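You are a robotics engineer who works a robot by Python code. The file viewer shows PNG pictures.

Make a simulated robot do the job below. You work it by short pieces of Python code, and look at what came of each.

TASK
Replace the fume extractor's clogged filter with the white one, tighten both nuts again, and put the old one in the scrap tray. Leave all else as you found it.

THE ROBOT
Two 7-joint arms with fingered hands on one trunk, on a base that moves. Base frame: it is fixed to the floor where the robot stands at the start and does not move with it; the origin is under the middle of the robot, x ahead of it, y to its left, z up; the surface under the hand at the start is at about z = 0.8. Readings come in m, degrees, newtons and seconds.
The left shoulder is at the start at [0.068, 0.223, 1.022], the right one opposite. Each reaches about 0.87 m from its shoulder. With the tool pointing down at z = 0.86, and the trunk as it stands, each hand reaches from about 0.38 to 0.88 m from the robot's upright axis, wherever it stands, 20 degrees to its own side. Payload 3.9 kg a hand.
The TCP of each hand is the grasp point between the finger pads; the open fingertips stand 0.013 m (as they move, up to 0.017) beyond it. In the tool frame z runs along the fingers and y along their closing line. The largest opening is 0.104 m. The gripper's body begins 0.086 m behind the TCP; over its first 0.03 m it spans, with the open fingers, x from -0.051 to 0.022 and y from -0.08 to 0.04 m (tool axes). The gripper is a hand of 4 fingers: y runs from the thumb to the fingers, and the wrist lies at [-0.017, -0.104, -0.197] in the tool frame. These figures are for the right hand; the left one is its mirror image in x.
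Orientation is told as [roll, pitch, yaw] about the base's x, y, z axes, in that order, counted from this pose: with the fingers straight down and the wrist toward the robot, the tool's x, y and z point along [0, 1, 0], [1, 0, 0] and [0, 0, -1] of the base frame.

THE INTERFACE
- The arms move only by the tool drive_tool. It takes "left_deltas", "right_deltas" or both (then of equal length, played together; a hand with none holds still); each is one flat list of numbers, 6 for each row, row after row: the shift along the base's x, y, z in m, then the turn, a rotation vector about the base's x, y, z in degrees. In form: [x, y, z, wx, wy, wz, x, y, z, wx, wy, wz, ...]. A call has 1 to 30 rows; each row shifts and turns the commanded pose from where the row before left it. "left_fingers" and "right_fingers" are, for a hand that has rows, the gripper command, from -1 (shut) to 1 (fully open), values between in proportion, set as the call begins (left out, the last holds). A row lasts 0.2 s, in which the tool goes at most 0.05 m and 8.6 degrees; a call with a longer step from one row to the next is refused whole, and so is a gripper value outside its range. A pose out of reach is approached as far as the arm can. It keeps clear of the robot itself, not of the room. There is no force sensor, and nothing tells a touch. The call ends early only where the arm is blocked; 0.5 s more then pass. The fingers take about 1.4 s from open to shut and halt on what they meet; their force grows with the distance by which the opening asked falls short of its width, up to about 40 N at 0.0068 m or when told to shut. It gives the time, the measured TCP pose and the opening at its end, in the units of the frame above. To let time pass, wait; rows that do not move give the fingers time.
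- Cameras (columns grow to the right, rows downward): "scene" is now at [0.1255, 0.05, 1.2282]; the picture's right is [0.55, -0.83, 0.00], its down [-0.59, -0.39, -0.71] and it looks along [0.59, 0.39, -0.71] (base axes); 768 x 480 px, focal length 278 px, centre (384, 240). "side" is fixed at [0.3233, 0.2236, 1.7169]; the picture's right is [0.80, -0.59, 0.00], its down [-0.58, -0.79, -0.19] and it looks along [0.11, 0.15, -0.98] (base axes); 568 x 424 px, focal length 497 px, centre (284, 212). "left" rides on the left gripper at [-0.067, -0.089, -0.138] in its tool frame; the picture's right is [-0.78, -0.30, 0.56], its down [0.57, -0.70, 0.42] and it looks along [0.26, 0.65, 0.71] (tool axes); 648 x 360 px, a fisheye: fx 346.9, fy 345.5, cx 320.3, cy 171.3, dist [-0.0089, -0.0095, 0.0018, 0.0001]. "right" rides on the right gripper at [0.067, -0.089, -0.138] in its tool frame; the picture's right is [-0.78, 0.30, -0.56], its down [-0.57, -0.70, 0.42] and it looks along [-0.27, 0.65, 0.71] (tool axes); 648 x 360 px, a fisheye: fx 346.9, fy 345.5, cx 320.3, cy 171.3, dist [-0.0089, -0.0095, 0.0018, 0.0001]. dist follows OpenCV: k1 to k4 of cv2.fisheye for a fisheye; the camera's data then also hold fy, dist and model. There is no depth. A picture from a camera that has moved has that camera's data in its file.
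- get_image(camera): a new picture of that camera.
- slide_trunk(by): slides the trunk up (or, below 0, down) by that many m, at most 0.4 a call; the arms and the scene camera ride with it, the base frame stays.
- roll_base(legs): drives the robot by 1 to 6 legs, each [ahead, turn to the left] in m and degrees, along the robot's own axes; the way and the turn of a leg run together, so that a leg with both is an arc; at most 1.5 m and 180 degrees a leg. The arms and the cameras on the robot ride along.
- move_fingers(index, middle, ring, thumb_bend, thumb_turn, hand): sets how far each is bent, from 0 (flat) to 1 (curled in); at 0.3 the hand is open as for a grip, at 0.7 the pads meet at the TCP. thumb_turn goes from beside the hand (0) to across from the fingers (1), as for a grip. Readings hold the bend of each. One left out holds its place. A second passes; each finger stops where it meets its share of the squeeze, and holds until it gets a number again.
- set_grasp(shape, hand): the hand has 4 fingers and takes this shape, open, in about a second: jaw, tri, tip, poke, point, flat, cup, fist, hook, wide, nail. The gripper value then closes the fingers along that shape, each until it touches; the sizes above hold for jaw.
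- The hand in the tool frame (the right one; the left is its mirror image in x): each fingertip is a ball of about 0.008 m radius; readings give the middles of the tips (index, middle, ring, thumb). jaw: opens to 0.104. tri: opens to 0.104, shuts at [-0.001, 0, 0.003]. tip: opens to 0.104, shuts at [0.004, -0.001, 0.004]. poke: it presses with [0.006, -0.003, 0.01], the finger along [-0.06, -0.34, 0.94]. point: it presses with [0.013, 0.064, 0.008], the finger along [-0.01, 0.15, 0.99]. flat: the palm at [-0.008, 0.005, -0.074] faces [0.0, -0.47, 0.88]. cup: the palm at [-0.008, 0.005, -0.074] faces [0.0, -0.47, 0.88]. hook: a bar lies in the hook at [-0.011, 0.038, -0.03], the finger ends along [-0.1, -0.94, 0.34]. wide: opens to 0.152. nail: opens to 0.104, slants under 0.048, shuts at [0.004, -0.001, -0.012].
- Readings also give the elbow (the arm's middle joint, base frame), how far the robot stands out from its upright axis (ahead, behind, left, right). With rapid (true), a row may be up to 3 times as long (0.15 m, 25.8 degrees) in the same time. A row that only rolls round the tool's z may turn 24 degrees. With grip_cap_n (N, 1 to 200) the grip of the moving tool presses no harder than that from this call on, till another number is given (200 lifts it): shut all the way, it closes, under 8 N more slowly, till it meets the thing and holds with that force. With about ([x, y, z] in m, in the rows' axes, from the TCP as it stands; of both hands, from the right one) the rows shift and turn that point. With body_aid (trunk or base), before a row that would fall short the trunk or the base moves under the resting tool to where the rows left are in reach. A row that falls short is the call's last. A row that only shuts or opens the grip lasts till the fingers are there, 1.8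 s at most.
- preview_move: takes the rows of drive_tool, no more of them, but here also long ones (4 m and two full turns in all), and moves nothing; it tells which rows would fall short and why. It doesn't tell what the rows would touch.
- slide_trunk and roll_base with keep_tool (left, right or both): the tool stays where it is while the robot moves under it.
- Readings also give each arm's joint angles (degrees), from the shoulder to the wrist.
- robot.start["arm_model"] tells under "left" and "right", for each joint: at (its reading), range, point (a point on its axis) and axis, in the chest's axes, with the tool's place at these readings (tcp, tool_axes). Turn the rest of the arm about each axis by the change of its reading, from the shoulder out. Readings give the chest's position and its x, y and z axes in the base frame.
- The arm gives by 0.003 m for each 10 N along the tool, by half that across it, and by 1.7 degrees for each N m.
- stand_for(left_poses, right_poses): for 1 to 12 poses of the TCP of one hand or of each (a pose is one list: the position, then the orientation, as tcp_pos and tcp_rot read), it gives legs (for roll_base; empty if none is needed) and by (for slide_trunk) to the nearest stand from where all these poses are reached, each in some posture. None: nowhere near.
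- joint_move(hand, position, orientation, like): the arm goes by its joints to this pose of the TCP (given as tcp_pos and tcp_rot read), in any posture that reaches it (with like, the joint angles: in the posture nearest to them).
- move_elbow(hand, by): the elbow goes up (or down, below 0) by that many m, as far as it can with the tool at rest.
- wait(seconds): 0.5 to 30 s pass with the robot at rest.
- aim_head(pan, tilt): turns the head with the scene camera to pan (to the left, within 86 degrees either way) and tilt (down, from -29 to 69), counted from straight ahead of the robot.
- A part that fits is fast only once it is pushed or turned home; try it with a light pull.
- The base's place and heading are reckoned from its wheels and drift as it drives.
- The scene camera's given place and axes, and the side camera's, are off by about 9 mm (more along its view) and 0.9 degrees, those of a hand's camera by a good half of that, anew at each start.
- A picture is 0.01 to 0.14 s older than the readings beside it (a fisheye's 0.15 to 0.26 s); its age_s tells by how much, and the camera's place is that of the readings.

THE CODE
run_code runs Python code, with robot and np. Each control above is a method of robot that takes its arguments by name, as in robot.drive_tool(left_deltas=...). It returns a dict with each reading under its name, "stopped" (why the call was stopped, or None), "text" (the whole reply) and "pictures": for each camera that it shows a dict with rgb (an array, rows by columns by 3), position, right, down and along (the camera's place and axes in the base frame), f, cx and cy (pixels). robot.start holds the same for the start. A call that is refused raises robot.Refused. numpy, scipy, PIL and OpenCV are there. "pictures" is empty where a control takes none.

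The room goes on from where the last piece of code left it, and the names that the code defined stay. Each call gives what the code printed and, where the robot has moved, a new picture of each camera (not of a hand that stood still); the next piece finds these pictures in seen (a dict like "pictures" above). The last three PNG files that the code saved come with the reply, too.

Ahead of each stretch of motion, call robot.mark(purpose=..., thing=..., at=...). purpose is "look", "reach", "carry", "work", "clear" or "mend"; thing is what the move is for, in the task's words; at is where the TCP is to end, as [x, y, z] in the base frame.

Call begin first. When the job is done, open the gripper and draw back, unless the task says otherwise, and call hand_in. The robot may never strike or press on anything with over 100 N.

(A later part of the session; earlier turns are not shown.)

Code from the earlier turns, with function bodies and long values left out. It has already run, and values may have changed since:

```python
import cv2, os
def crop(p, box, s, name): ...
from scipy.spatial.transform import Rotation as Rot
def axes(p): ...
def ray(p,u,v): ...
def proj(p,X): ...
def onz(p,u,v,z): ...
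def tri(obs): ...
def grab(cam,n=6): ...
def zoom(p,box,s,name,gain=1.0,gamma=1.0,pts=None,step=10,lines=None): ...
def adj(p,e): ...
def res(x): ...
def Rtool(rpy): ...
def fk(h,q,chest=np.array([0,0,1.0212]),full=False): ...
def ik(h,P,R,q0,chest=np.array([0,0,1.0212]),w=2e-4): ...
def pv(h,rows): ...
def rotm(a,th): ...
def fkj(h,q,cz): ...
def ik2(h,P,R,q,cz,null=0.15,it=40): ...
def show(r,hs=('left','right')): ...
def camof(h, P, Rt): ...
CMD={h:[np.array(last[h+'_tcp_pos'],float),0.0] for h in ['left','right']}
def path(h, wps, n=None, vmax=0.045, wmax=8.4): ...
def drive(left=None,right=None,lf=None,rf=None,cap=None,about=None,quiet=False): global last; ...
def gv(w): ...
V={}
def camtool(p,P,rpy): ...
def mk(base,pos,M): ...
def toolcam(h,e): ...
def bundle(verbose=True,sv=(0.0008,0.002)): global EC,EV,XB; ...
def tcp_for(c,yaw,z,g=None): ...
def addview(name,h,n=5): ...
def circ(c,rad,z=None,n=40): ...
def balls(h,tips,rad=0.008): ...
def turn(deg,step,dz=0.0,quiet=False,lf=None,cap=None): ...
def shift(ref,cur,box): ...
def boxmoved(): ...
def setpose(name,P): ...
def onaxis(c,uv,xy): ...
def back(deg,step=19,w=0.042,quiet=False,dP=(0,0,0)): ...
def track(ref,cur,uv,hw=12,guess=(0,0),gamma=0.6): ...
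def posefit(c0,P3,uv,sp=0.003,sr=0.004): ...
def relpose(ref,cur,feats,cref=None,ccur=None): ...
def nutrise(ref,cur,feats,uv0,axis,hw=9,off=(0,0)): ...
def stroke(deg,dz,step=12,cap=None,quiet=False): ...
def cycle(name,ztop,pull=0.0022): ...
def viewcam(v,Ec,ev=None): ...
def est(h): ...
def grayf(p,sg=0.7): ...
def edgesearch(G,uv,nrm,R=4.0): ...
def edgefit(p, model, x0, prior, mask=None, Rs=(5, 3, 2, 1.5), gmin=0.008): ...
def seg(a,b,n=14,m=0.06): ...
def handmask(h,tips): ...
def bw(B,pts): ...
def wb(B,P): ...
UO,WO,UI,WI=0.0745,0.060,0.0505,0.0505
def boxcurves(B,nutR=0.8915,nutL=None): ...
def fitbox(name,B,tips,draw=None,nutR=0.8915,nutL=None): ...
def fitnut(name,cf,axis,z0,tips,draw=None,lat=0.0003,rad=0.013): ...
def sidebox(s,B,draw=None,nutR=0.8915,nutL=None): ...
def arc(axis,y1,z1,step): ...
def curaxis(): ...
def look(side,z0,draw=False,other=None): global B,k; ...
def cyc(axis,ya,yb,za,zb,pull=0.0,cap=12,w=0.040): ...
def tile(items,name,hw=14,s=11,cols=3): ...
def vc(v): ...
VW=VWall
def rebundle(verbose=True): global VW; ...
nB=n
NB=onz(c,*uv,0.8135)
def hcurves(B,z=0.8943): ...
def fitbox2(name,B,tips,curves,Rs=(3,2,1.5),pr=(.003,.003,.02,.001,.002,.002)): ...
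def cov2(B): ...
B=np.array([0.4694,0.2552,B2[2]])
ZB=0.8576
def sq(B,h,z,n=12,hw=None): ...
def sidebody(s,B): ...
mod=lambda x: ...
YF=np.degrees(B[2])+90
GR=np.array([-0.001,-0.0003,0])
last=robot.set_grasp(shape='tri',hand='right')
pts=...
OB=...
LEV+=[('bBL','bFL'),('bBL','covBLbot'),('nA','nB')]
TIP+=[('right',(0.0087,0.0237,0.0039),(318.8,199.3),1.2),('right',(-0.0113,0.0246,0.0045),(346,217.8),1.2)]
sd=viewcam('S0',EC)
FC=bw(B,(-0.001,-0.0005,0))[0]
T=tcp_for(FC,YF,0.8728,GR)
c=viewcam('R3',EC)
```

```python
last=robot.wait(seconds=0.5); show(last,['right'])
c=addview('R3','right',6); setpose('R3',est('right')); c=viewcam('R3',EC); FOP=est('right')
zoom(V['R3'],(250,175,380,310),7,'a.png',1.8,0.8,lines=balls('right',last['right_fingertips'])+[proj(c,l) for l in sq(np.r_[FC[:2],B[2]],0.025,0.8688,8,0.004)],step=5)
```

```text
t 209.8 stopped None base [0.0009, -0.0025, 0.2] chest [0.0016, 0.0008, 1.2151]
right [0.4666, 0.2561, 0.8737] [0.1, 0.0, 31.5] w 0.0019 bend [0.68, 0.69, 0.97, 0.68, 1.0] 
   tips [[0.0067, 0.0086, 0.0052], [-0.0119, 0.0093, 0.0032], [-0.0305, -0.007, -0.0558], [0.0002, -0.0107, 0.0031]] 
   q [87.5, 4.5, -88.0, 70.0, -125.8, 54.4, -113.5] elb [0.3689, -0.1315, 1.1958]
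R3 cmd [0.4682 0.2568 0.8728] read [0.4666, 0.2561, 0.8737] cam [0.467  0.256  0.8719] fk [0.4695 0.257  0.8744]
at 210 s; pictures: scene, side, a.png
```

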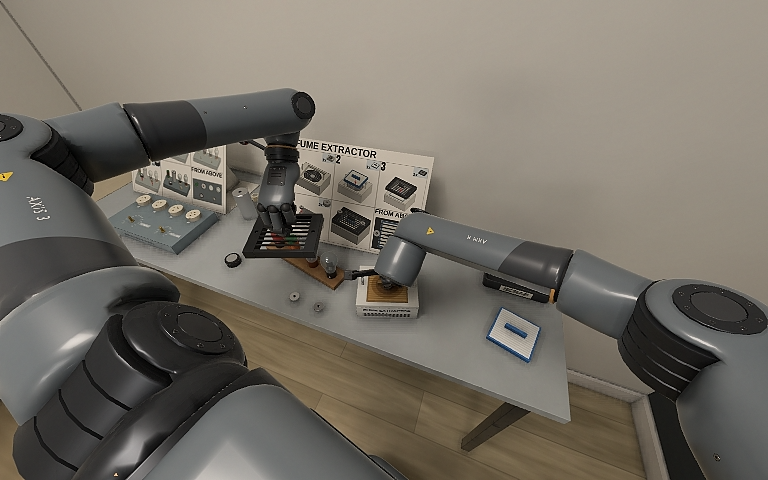

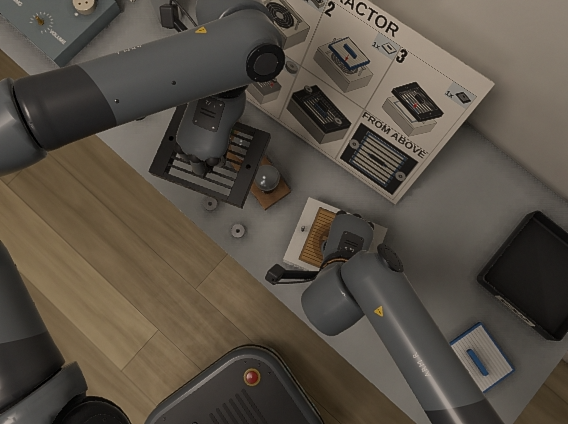

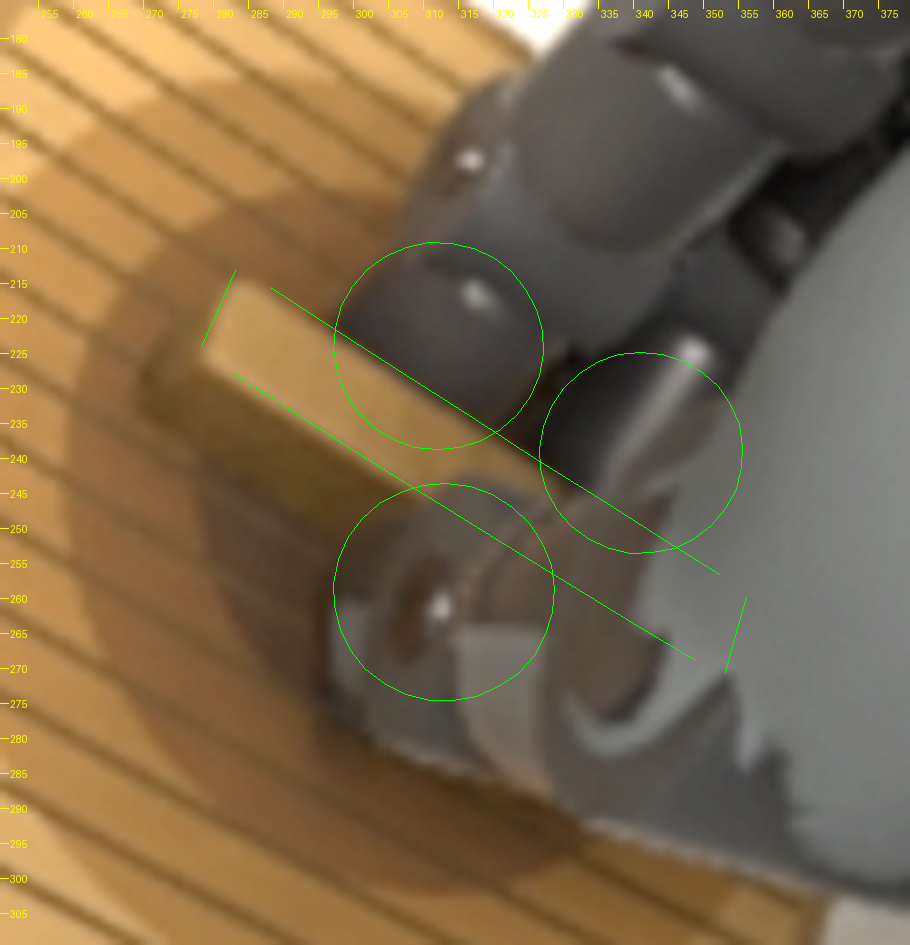

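```python
robot.mark(purpose='carry',thing='clogged filter',at=[0.745,-0.008,0.83])
r=drive(right=[[0,0,0.002,0,0,0],[0,0,0.004,0,0,0],[0,0,0.006,0,0,0],[0,0,0.008,0,0,0],[0,0,0.012,0,0,0],[0,0,0.014,0,0,0],[0,0,0.014,0,0,0],[0]*6])
c=addview('R4','right',6); setpose('R4',est('right')); c=viewcam('R4',EC)
for uv in [(268,140),(186,288),(281,220)]: print(uv,track(V['R3'],V['R4'],uv,hw=8))
zoom(V['R4'],(100,80,460,360),3.2,'a.png',1.3,0.7,step=20)
```

```text
right cmd [0.4682 0.2568 0.9328] 31.7 meas [0.4686, 0.2562, 0.9335] [0.0, 0.1, 31.5] w 0.0024 bend [0.69, 0.69, 1.0, 0.68, 1.0] 
    tips [[0.0071, 0.0074, 0.0046], [-0.011, 0.0086, 0.004], [-0.03, -0.0049, -0.0638], [0.0002, -0.0107, 0.0031]] q [92, 8, -84, 74, -121, 59, -116]
R4 cmd [0.4682 0.2568 0.9328] read [0.4686, 0.2562, 0.9335] cam [0.468  0.2547 0.9325] fk [0.4694 0.2565 0.9339]
(268, 140) (array([266.4231, 135.7037]), 0.620137579661588)
(186, 288) (array([184.57  , 290.1437]), 0.8680372182958308)
(281, 220) (array([281.6998, 219.2807]), 0.9922326438792582)
at 212 s; pictures: scene, right, side, a.png
```

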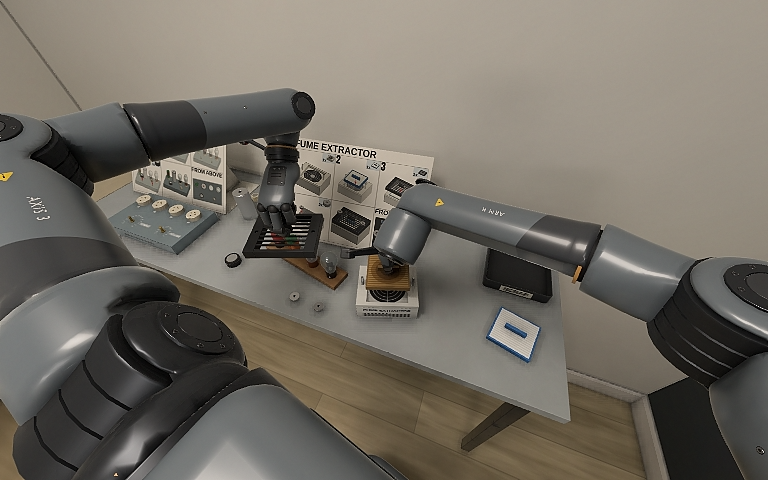

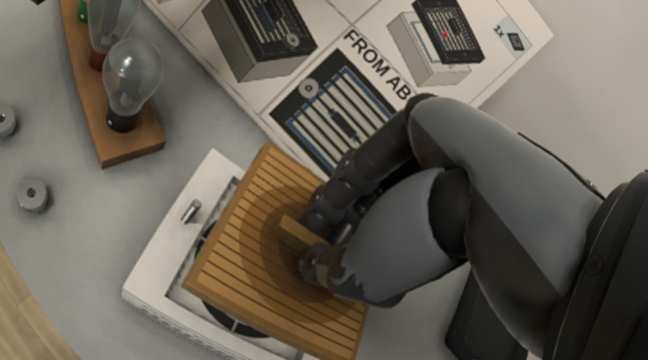

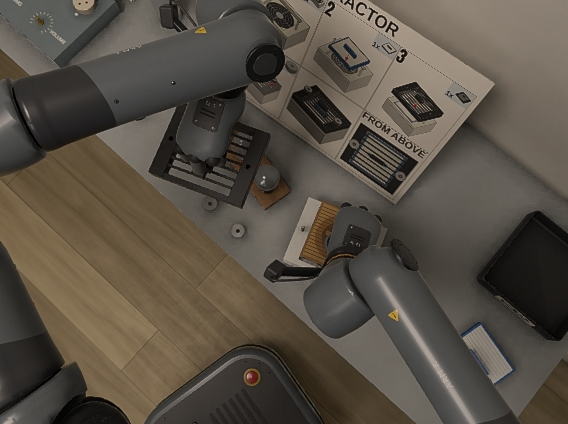

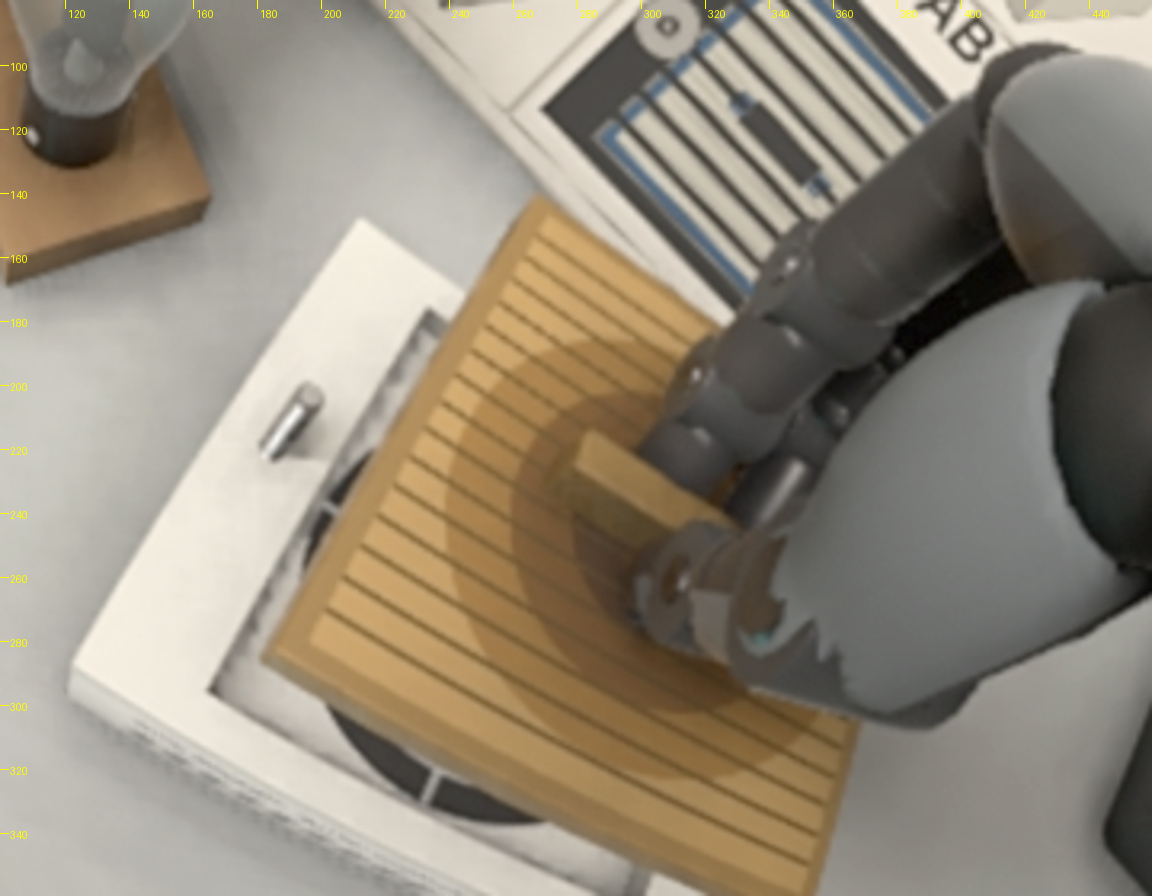

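```python
TR=np.array([0.745,-0.009])
rows=path('right',[((0.52,0.19,0.945),28,0.03),((0.70,0.03,0.92),15,0.04),((TR[0],TR[1],0.885),12.5,0.025),((TR[0],TR[1],0.868),12.5,0.012)])
print(len(rows),pv('right',np.r_[rows,[[0,0,-0.041,0,0,0]]])['text'].split('\n')[0])
r=drive(right=rows)
c=addview('R5','right',4); setpose('R5',est('right')); c=viewcam('R5',EC)
TB=np.array([0.748,-0.0085,np.radians(12.6-90)])
zoom(V['R5'],(100,40,480,360),3,'a.png',1.6,0.7,lines=[proj(c,l) for l in sq(TB,0.083,0.832)],step=20)
s=grab('side',8); V['S3']=s; sc=grab('scene',6); V['C3']=sc
zoom(s,(275,185,400,300),8,'b.png',1.3,0.8)
```

```text
15 every row is in reach
right cmd [ 0.745 -0.009  0.868] 12.5 meas [0.7439, -0.0103, 0.8688] [0.3, -0.3, 12.5] w 0.0024 bend [0.69, 0.7, 1.0, 0.68, 1.0] 
    tips [[0.0071, 0.0074, 0.0046], [-0.011, 0.0086, 0.004], [-0.03, -0.0049, -0.0638], [0.0002, -0.0107, 0.0031]] q [76, 22, -81, 37, -104, 40, -155]
R5 cmd [ 0.745 -0.009  0.868] read [0.7439, -0.0103, 0.8688] cam [ 0.7444 -0.0103  0.8677] fk [ 0.7438 -0.0107  0.8692]
at 215 s; pictures: scene, right, side, a.png, b.png
```

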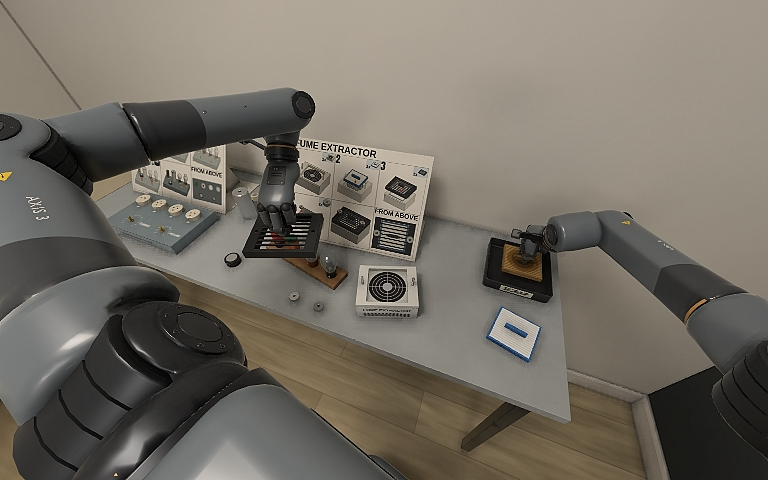

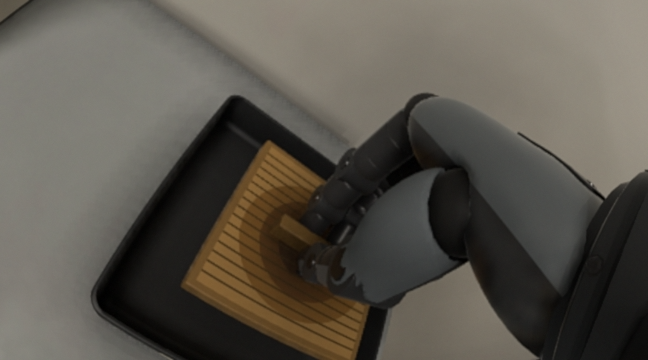

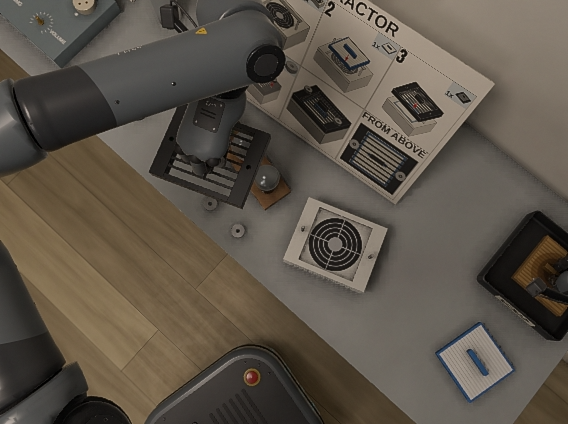

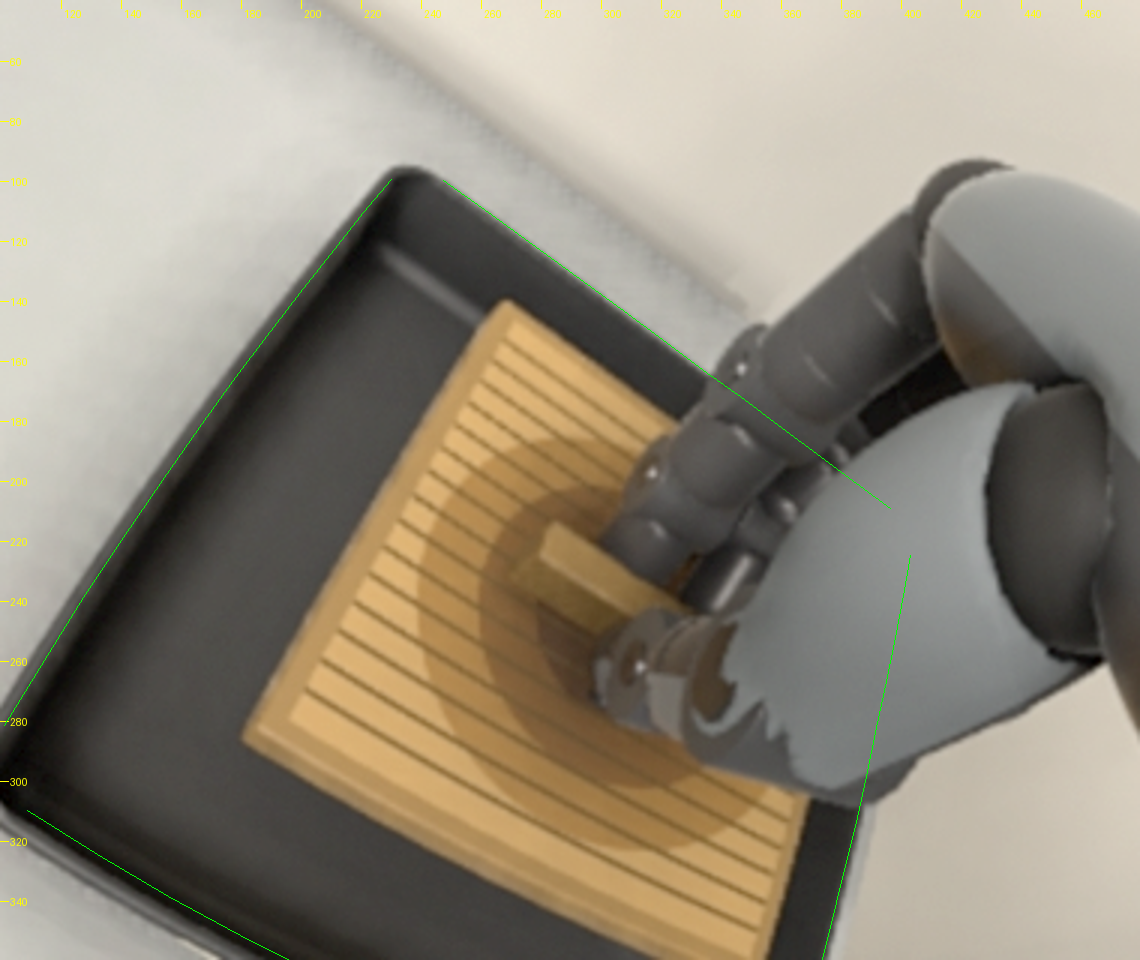

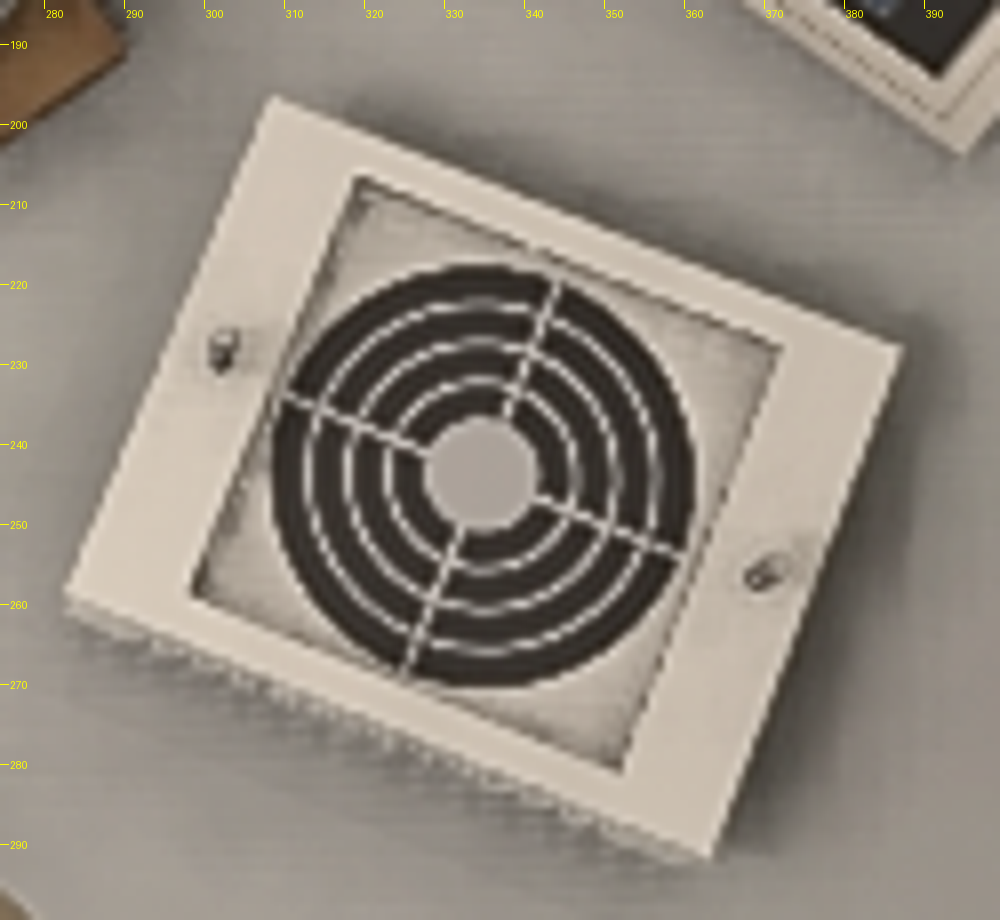

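```python
r=drive(right=[[0,0,-0.016,0,0,0],[0,0,-0.012,0,0,0],[0,0,-0.007,0,0,0],[0,0,-0.004,0,0,0],[0]*6])
c=addview('R6','right',4)
for uv in [(268,140),(182,285),(281,220)]: print(uv,track(V['R5'],V['R6'],uv,hw=8))
robot.mark(purpose='clear',thing='clogged filter',at=[TR[0],TR[1],0.87])
r=drive(right=np.zeros((2,6)),rf=gv(0.03))
c=addview('R7','right',4)
for uv in [(268,140),(182,285),(281,220)]: print(uv,track(V['R6'],V['R7'],uv,hw=8))
Fw=np.r_[np.mean([XB[n][:2] for n in ['wFL','wFR','wBL','wBR']],0),np.arctan2(*(XB['wFR']+XB['wBR']-XB['wFL']-XB['wBL'])[1::-1])]; YW=np.degrees(Fw[2])+90; print(Fw,YW)
T=tcp_for(Fw,YW,0.85,GR)
robot.mark(purpose='reach',thing='white filter',at=[T[0],T[1],0.826])
P=CMD['right'][0]
r=drive(right=np.r_[path('right',[(P+[0,0,0.02],12.5,0.02),(P+[-0.012,-0.003,0.048],11,0.03),((0.60,-0.043,0.878),0,0.04),(T+[0,0,0.012],YW,0.03),(T,YW,0.012)]),np.zeros((1,6))])
c=addview('R8','right',6); setpose('R8',est('right')); c=viewcam('R8',EC)
zoom(V['R8'],(140,100,420,360),4,'a.png',1.2,0.8,lines=[proj(c,l) for l in sq(Fw,0.05,0.8113)+sq(Fw,0.025,0.822,8,0.004)],step=10)
```

```text
right cmd [ 0.745 -0.009  0.829] 12.5 meas [0.7452, -0.0121, 0.8302] [0.4, -0.3, 12.5] w 0.0024 bend [0.69, 0.7, 1.0, 0.68, 1.0] 
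    tips [[0.0064, 0.0083, 0.0039], [-0.011, 0.0086, 0.004], [-0.03, -0.0049, -0.0638], [0.0002, -0.0107, 0.0031]] q [73, 17, -80, 29, -103, 36, -160]
R6 cmd [ 0.745 -0.009  0.829] read [0.7452, -0.0121, 0.8302] cam [ 0.7436 -0.0111  0.829 ] fk [ 0.7446 -0.0108  0.8306]
(268, 140) (array([268.6281, 140.6021]), 0.984886746850538)
(182, 285) (array([185.3116, 282.1925]), 0.9597370213417388)
(281, 220) (array([281.223 , 220.1426]), 0.9919410798608523)
right cmd [ 0.745 -0.009  0.829] 12.5 meas [0.7452, -0.0124, 0.8304] [0.3, -0.3, 12.5] w 0.0277 bend [0.58, 0.59, 0.95, 0.59, 1.0] 
    tips [[0.01, 0.0238, 0.0049], [-0.0111, 0.0223, 0.0044], [-0.0307, -0.0064, -0.0555], [-0.0006, -0.0242, 0.0029]] q [73, 17, -80, 29, -103, 36, -160]
R7 cmd [ 0.745 -0.009  0.829] read [0.7452, -0.0124, 0.8304] cam [ 0.7435 -0.0116  0.8292] fk [ 0.7447 -0.0116  0.8308]
(268, 140) (array([268.6126, 139.167 ]), 0.9969761700187543)
(182, 285) (array([180.957 , 283.8616]), 0.9964103218889351)
(281, 220) (array([280.8551, 219.6301]), 0.9892078049400574)
[ 0.549  -0.0553 -1.6177] -2.686474624642983
right cmd [ 0.5494 -0.0543  0.85  ] -2.7 meas [0.5493, -0.0548, 0.8508] [-0.1, -0.1, -2.8] w 0.0277 bend [0.58, 0.58, 0.95, 0.59, 1.0] 
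    tips [[0.01, 0.0238, 0.0049], [-0.0109, 0.023, 0.004], [-0.03, -0.0075, -0.0539], [-0.0006, -0.0242, 0.0029]] q [80, 48, -93, 100, -135, 61, -90]
R8 cmd [ 0.5494 -0.0543  0.85  ] read [0.5493, -0.0548, 0.8508] cam [ 0.5484 -0.0565  0.849 ] fk [ 0.5475 -0.0557  0.8512]
at 220 s; pictures: scene, right, side, a.png
```

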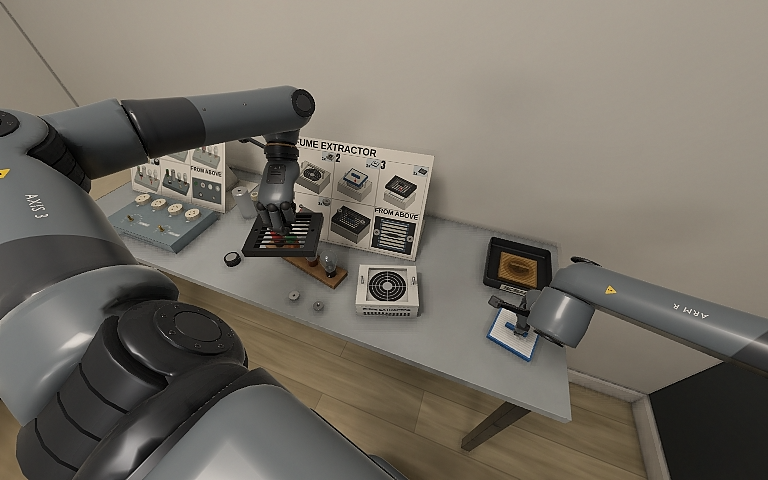

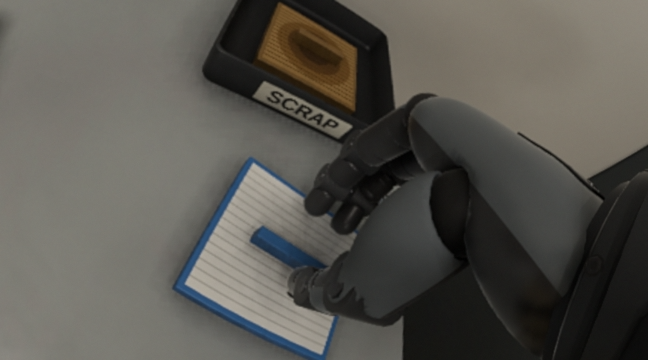

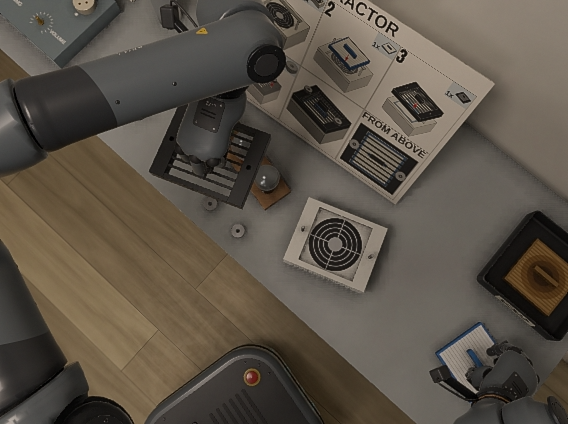

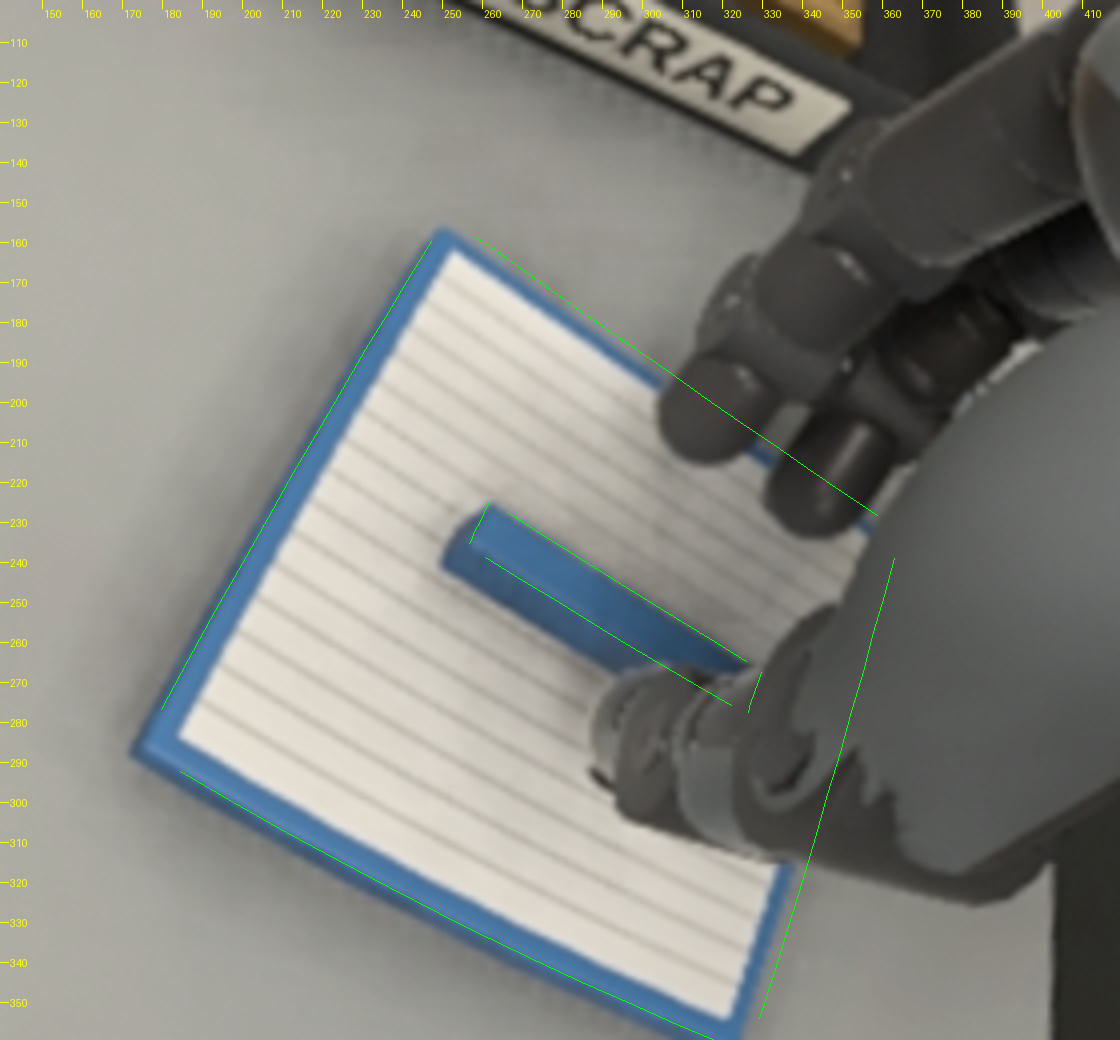

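```python
OB+=[('R8','wBL',(252.7,161.3),0.5),('R8','wFL',(183.7,284.2),0.5),('R8','wFR',(321.7,354.7),0.5)]
rebundle(False); print(EC['right'],EV['R8'],EV['R1'],EV['R2']); print({n:XB[n] for n in ['wBL','wFL','wFR','wBR','bBL','Rb','nA']})
Fw=np.r_[np.mean([XB[n][:2] for n in ['wFL','wFR','wBL','wBR']],0),np.arctan2(*(XB['wFR']+XB['wBR']-XB['wFL']-XB['wBL'])[1::-1])]; YW=np.degrees(Fw[2])+90; ZW=XB['wFL'][2]; print(Fw,YW,ZW)
c=viewcam('R8',EC,EV['R8'])
print(wb(Fw,[XB[n] for n in ['wBL','wFL','wFR','wBR']]))
for z in (0.818,0.820,0.822): print(z,wb(Fw,[onz(c,262.3,225,z),onz(c,256.7,236.3,z)])[:,:2].ravel())
print(wb(Fw,[onz(c,249.3,240.8,ZW),onz(c,250,156,ZW),onz(c,174.5,286,ZW)]), wb(Fw,onz(c,171.3,288,0.7995)))
zoom(V['R8'],(140,100,420,360),4,'a.png',1.2,0.8,lines=[proj(c,l) for l in sq(Fw,0.05,ZW)+sq(Fw,0.025,ZW+0.0105,8,0.004)],step=10)
```

```text
[ 0.0017 -0.0008 -0.0027 -0.0017  0.003   0.0042] [-0.     -0.0001  0.0003 -0.0002  0.0001 -0.0001] [ 0.      0.0001 -0.0002  0.0001 -0.     -0.    ] [ 0.      0.0001  0.0001  0.0004 -0.0001 -0.0004]
{'wBL': array([ 0.5978, -0.0113,  0.8105]), 'wFL': array([ 0.505 , -0.007 ,  0.8104]), 'wFR': array([ 0.5008, -0.0993,  0.8104]), 'wBR': array([ 0.5935, -0.1041,  0.8103]), 'bBL': array([0.4801, 0.3505, 0.8572]), 'Rb': array([0.4671, 0.3867, 0.7984]), 'nA': array([0.3311, 0.4556, 0.8119])}
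[ 0.5493 -0.0554 -1.6167] -2.630361572077831 0.8104135662351365
[[-0.0463  0.0464  0.8105]
 [-0.0464 -0.0464  0.8104]
 [ 0.046  -0.0464  0.8104]
 [ 0.0466  0.0464  0.8103]]
0.818 [-0.0235  0.0062 -0.0236 -0.0021]
0.82 [-0.0241  0.0051 -0.0242 -0.0031]
0.822 [-0.0246  0.004  -0.0247 -0.0041]
[[-0.0245 -0.0034  0.8104]
 [-0.0496  0.0486  0.8104]
 [-0.0501 -0.0499  0.8104]] [[-0.05   -0.0494  0.7995]]
at 220 s; pictures: a.png
```

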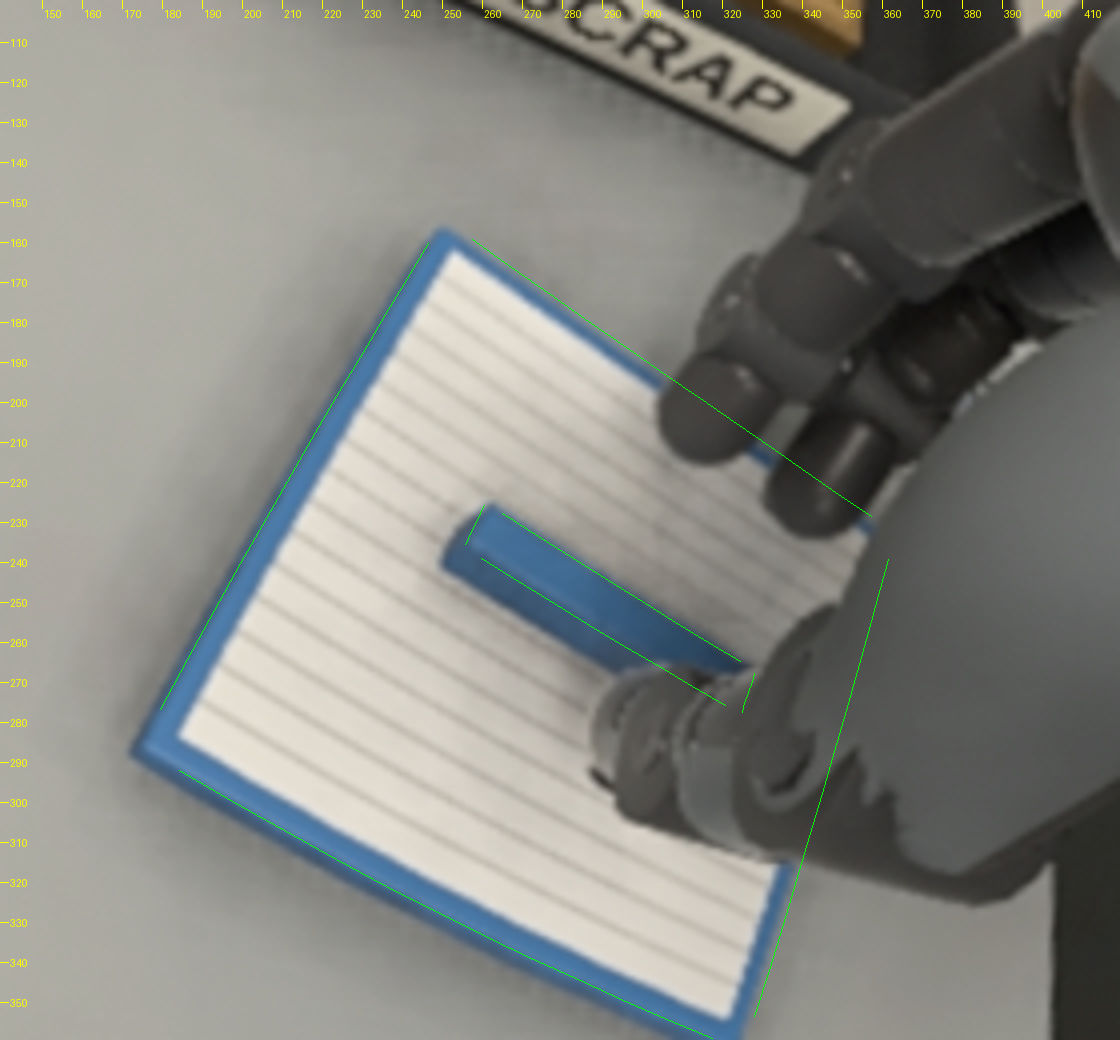

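```python
CMD['right'][0]=est('right')
T=tcp_for(Fw,YW,0.8254,GR)
r=drive(right=path('right',[(T+[0,0,0.008],YW,0.01),(T,YW,0.004)]),rf=gv(0.022))
r=drive(right=np.zeros((3,6)),rf=-1,cap=12)
c=addview('R9','right',6); setpose('R9',est('right')); c=viewcam('R9',EC)
zoom(V['R9'],(250,175,380,310),7,'a.png',1.5,0.8,lines=balls('right',last['right_fingertips'])+[proj(c,l) for l in sq(Fw,0.0245,0.822,8,0.004)],step=5)
```

```text
right cmd [ 0.5496 -0.0544  0.8254] -2.6 meas [0.5507, -0.054, 0.8262] [-0.1, -0.1, -2.8] w 0.0212 bend [0.62, 0.62, 0.95, 0.62, 1.0] 
    tips [[0.0078, 0.0192, 0.0038], [-0.0121, 0.019, 0.0035], [-0.03, -0.0075, -0.0539], [-0.0004, -0.0188, 0.0026]] q [78, 46, -94, 97, -137, 59, -89]
right cmd [ 0.5496 -0.0544  0.8254] -2.6 meas [0.5504, -0.0543, 0.8262] [-0.1, -0.1, -2.8] w 0.0027 bend [0.69, 0.69, 1.0, 0.69, 1.0] 
    tips [[0.0079, 0.0099, 0.0043], [-0.0109, 0.01, 0.0039], [-0.0302, -0.0061, -0.0618], [0.0002, -0.0095, 0.0034]] q [78, 46, -94, 97, -137, 60, -89]
R9 cmd [ 0.5496 -0.0544  0.8254] read [0.5504, -0.0543, 0.8262] cam [ 0.5516 -0.054   0.8237] fk [ 0.5487 -0.0543  0.8258]
at 223 s; pictures: scene, right, side, a.png
```

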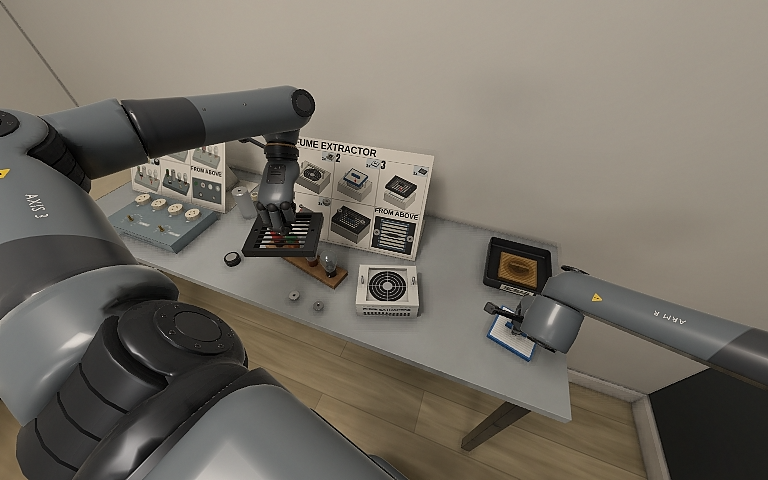

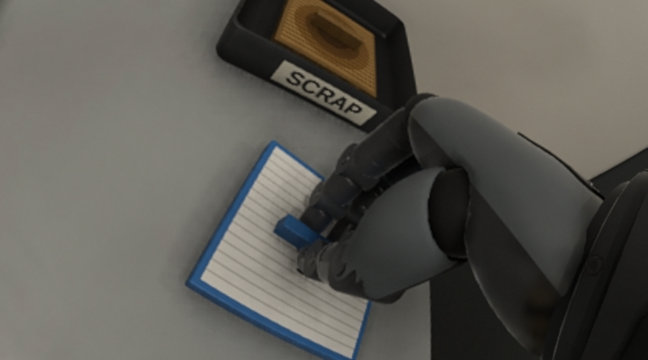

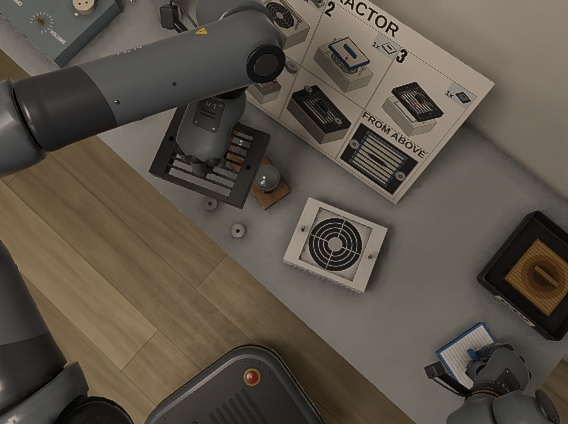

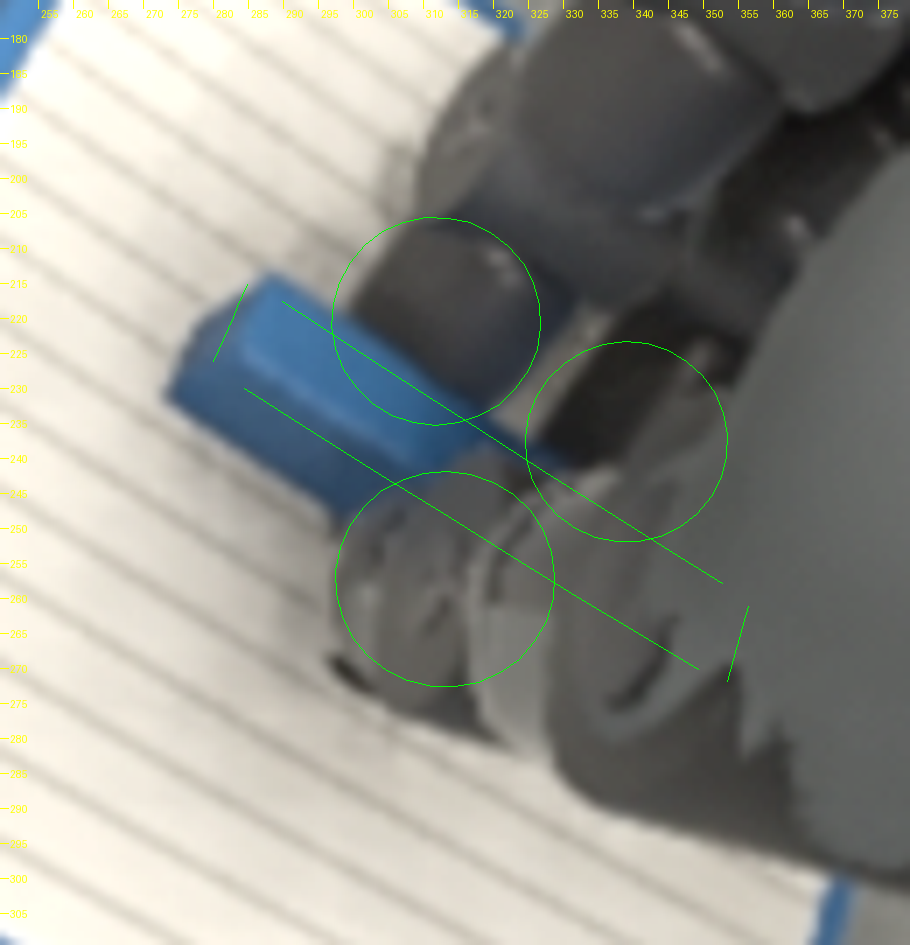

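```python
T=tcp_for(FC,YF,0.895,GR)
robot.mark(purpose='carry',thing='white filter',at=[T[0],T[1],0.873])
P=CMD['right'][0]
rows=path('right',[(P+[0,0,0.008],YW,0.004),(P+[-0.003,0.012,0.05],0,0.022),((0.52,0.07,0.925),14,0.035),(T+[0.006,-0.022,0.045],YF-2,0.04),(T+[0,0,0.032],YF,0.015),(T,YF,0.011)])
r=drive(right=np.r_[rows,np.zeros((2,6))])
c=addview('R10','right',8); setpose('R10',est('right')); c=viewcam('R10',EC)
zoom(V['R10'],(110,95,420,360),3.8,'a.png',1.1,0.9,step=10)
```

```text
right cmd [0.4682 0.2568 0.895 ] 31.7 meas [0.4676, 0.2564, 0.8955] [0.0, 0.0, 31.9] w 0.0025 bend [0.69, 0.69, 1.0, 0.69, 1.0] 
    tips [[0.0079, 0.0099, 0.0043], [-0.0104, 0.0086, 0.0039], [-0.0299, -0.0049, -0.0635], [0.0002, -0.0095, 0.0034]] q [88, 6, -86, 72, -125, 57, -115]
R10 cmd [0.4682 0.2568 0.895 ] read [0.4676, 0.2564, 0.8955] cam [0.4689 0.2548 0.8949] fk [0.4678 0.2554 0.8965]
at 228 s; pictures: scene, right, side, a.png
```

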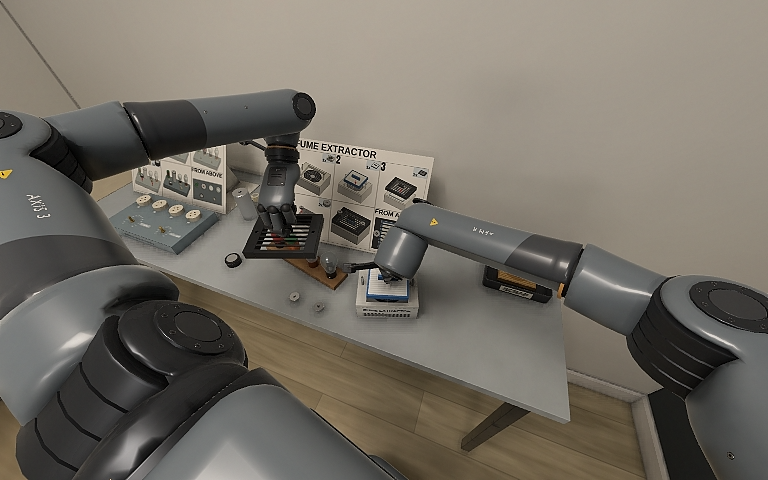

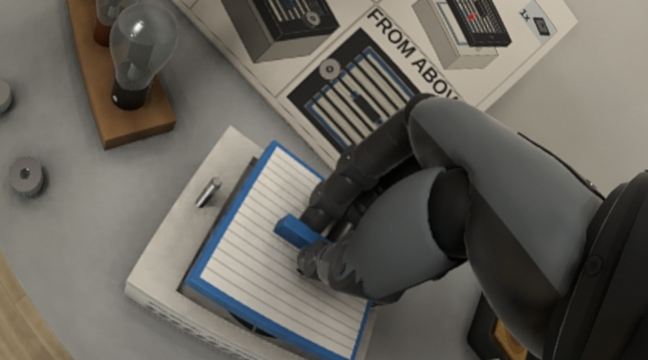

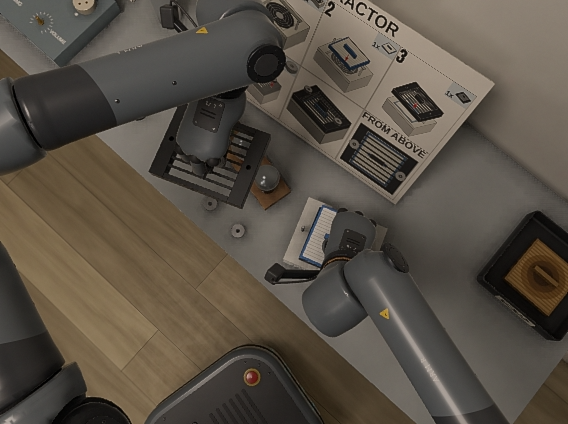

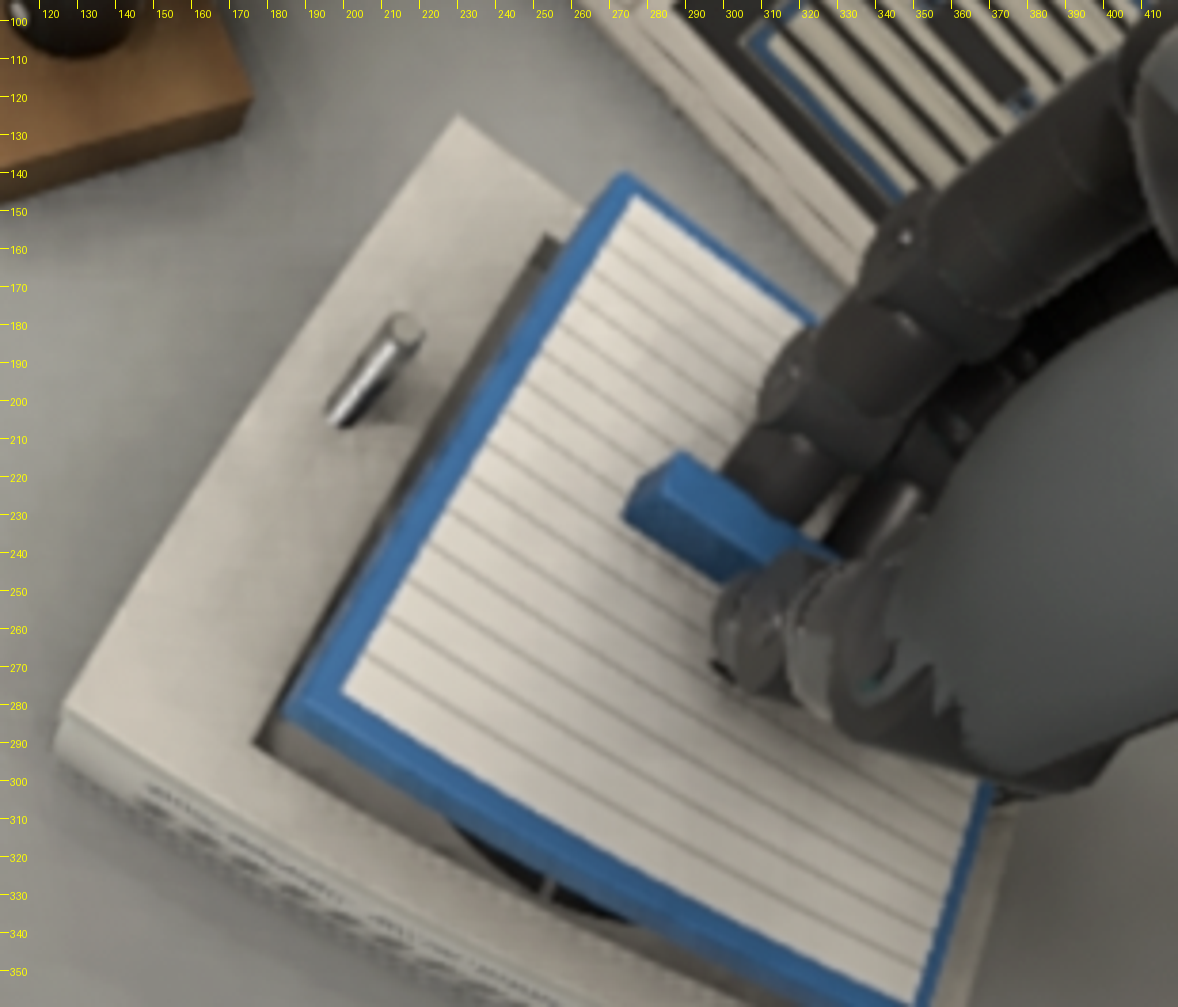

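```python
def rmask(tips):
    m=handmask('right',tips).astype(np.uint8)
    cv2.fillPoly(m,[np.array([(300,215),(305,180),(335,148),(420,85),(648,85),(648,310),(400,312),(330,300),(295,280),(292,240)],np.int32)],1); return m>0
def fil3(x,pts):
    R=Rot.from_euler('z',x[3]).as_matrix()@Rot.from_rotvec([x[4],x[5],0]).as_matrix(); return np.atleast_2d(pts)@R.T+x[:3]
def sql(h,z=0,n=16): return [seg(a+(z,),b+(z,),n) for a,b in [((-h,h),(h,h)),((-h,-h),(h,-h)),((-h,-h),(-h,h)),((h,-h),(h,h))]]
def fitfilter(name,x0):
    c=viewcam(name,EC); M=rmask(last['right_fingertips'])
    mod=lambda x:[proj(c,fil3(x,l)) for l in sql(0.0464)]
    x,med,n_,tg=edgefit(V[name],mod,x0,np.array([.004,.004,.0004,.03,.01,.01]),M,Rs=(2.5,2,1.5,1)); return x,med,n_,mod(x)
def bodycurves(B):
    return [bw(B,l) for l in [seg((-UO,-WO,ZB),(-UO,WO,ZB),20),seg((-UO,WO,ZB),(-0.04,WO,ZB),8),seg((-UO,-WO,ZB),(0.0,-WO,ZB),14),seg((-RH,-RH,ZB),(-RH,RH,ZB),16),seg((-RH,-RH,ZB),(0.0,-RH,ZB),12)]]
RH=0.0508; ZB=0.8573
def fitbody(name,B):
    c=viewcam(name,EC); mod=lambda x:[proj(c,l) for l in bodycurves(x)]
    x,med,n_,tg=edgefit(V[name],mod,B,np.array([.003,.003,.02]),None,Rs=(2.5,2,1.5,1)); return x,med,n_,mod(x),tg
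c=viewcam('R10',EC); Pz=VW['R10'][2][0][2]; zt=Pz-0.0149
cs=np.array([onz(c,*u,zt) for u in [(277,146),(199.3,276.3)]]); print(cs,np.linalg.norm(cs[0]-cs[1]))
ang=np.arctan2(*(cs[0]-cs[1])[1::-1])-np.pi/2; cen=cs.mean(0)+0.0464*np.array([np.cos(ang),np.sin(ang),0])
xf,med,n_,Lf=fitfilter('R10',np.r_[cen,ang,0,0]); print('filter',xf[:3],np.degrees(xf[3:]),med,n_)
xb,med,n_,Lb,tg=fitbody('R10',np.r_[FC[:2],B[2]]); print('body',xb[:2],np.degrees(xb[2]),med,n_)
print('filter bottom centre in box frame',wb(xb,fil3(xf,(0,0,-0.011))),'dyaw',np.degrees(xf[3]-xb[2]))
print('recess corners',wb(xb,[onz(c,253.3,155.8,ZB),onz(c,175.5,290,ZB)]))
zoom(V['R10'],(110,95,420,360),3.8,'a.png',1.1,0.9,step=10,lines=Lf+Lb,pts=tg)
```

```text
[[0.4864 0.3166 0.8807]
 [0.4064 0.2702 0.8807]] 0.09253380139671749
filter [0.4694 0.2534 0.8808] [-59.9112  -0.1342   0.1381] 0.06949156239855415 37
body [0.4678 0.2538] -58.31470702159025 0.2857450410299159 68
filter bottom centre in box frame [[0.0012 0.0011 0.8698]] dyaw -1.5965113158445985
recess corners [[-0.0502  0.0505  0.8573]
 [-0.0504 -0.0502  0.8573]]
at 228 s; pictures: a.png
```

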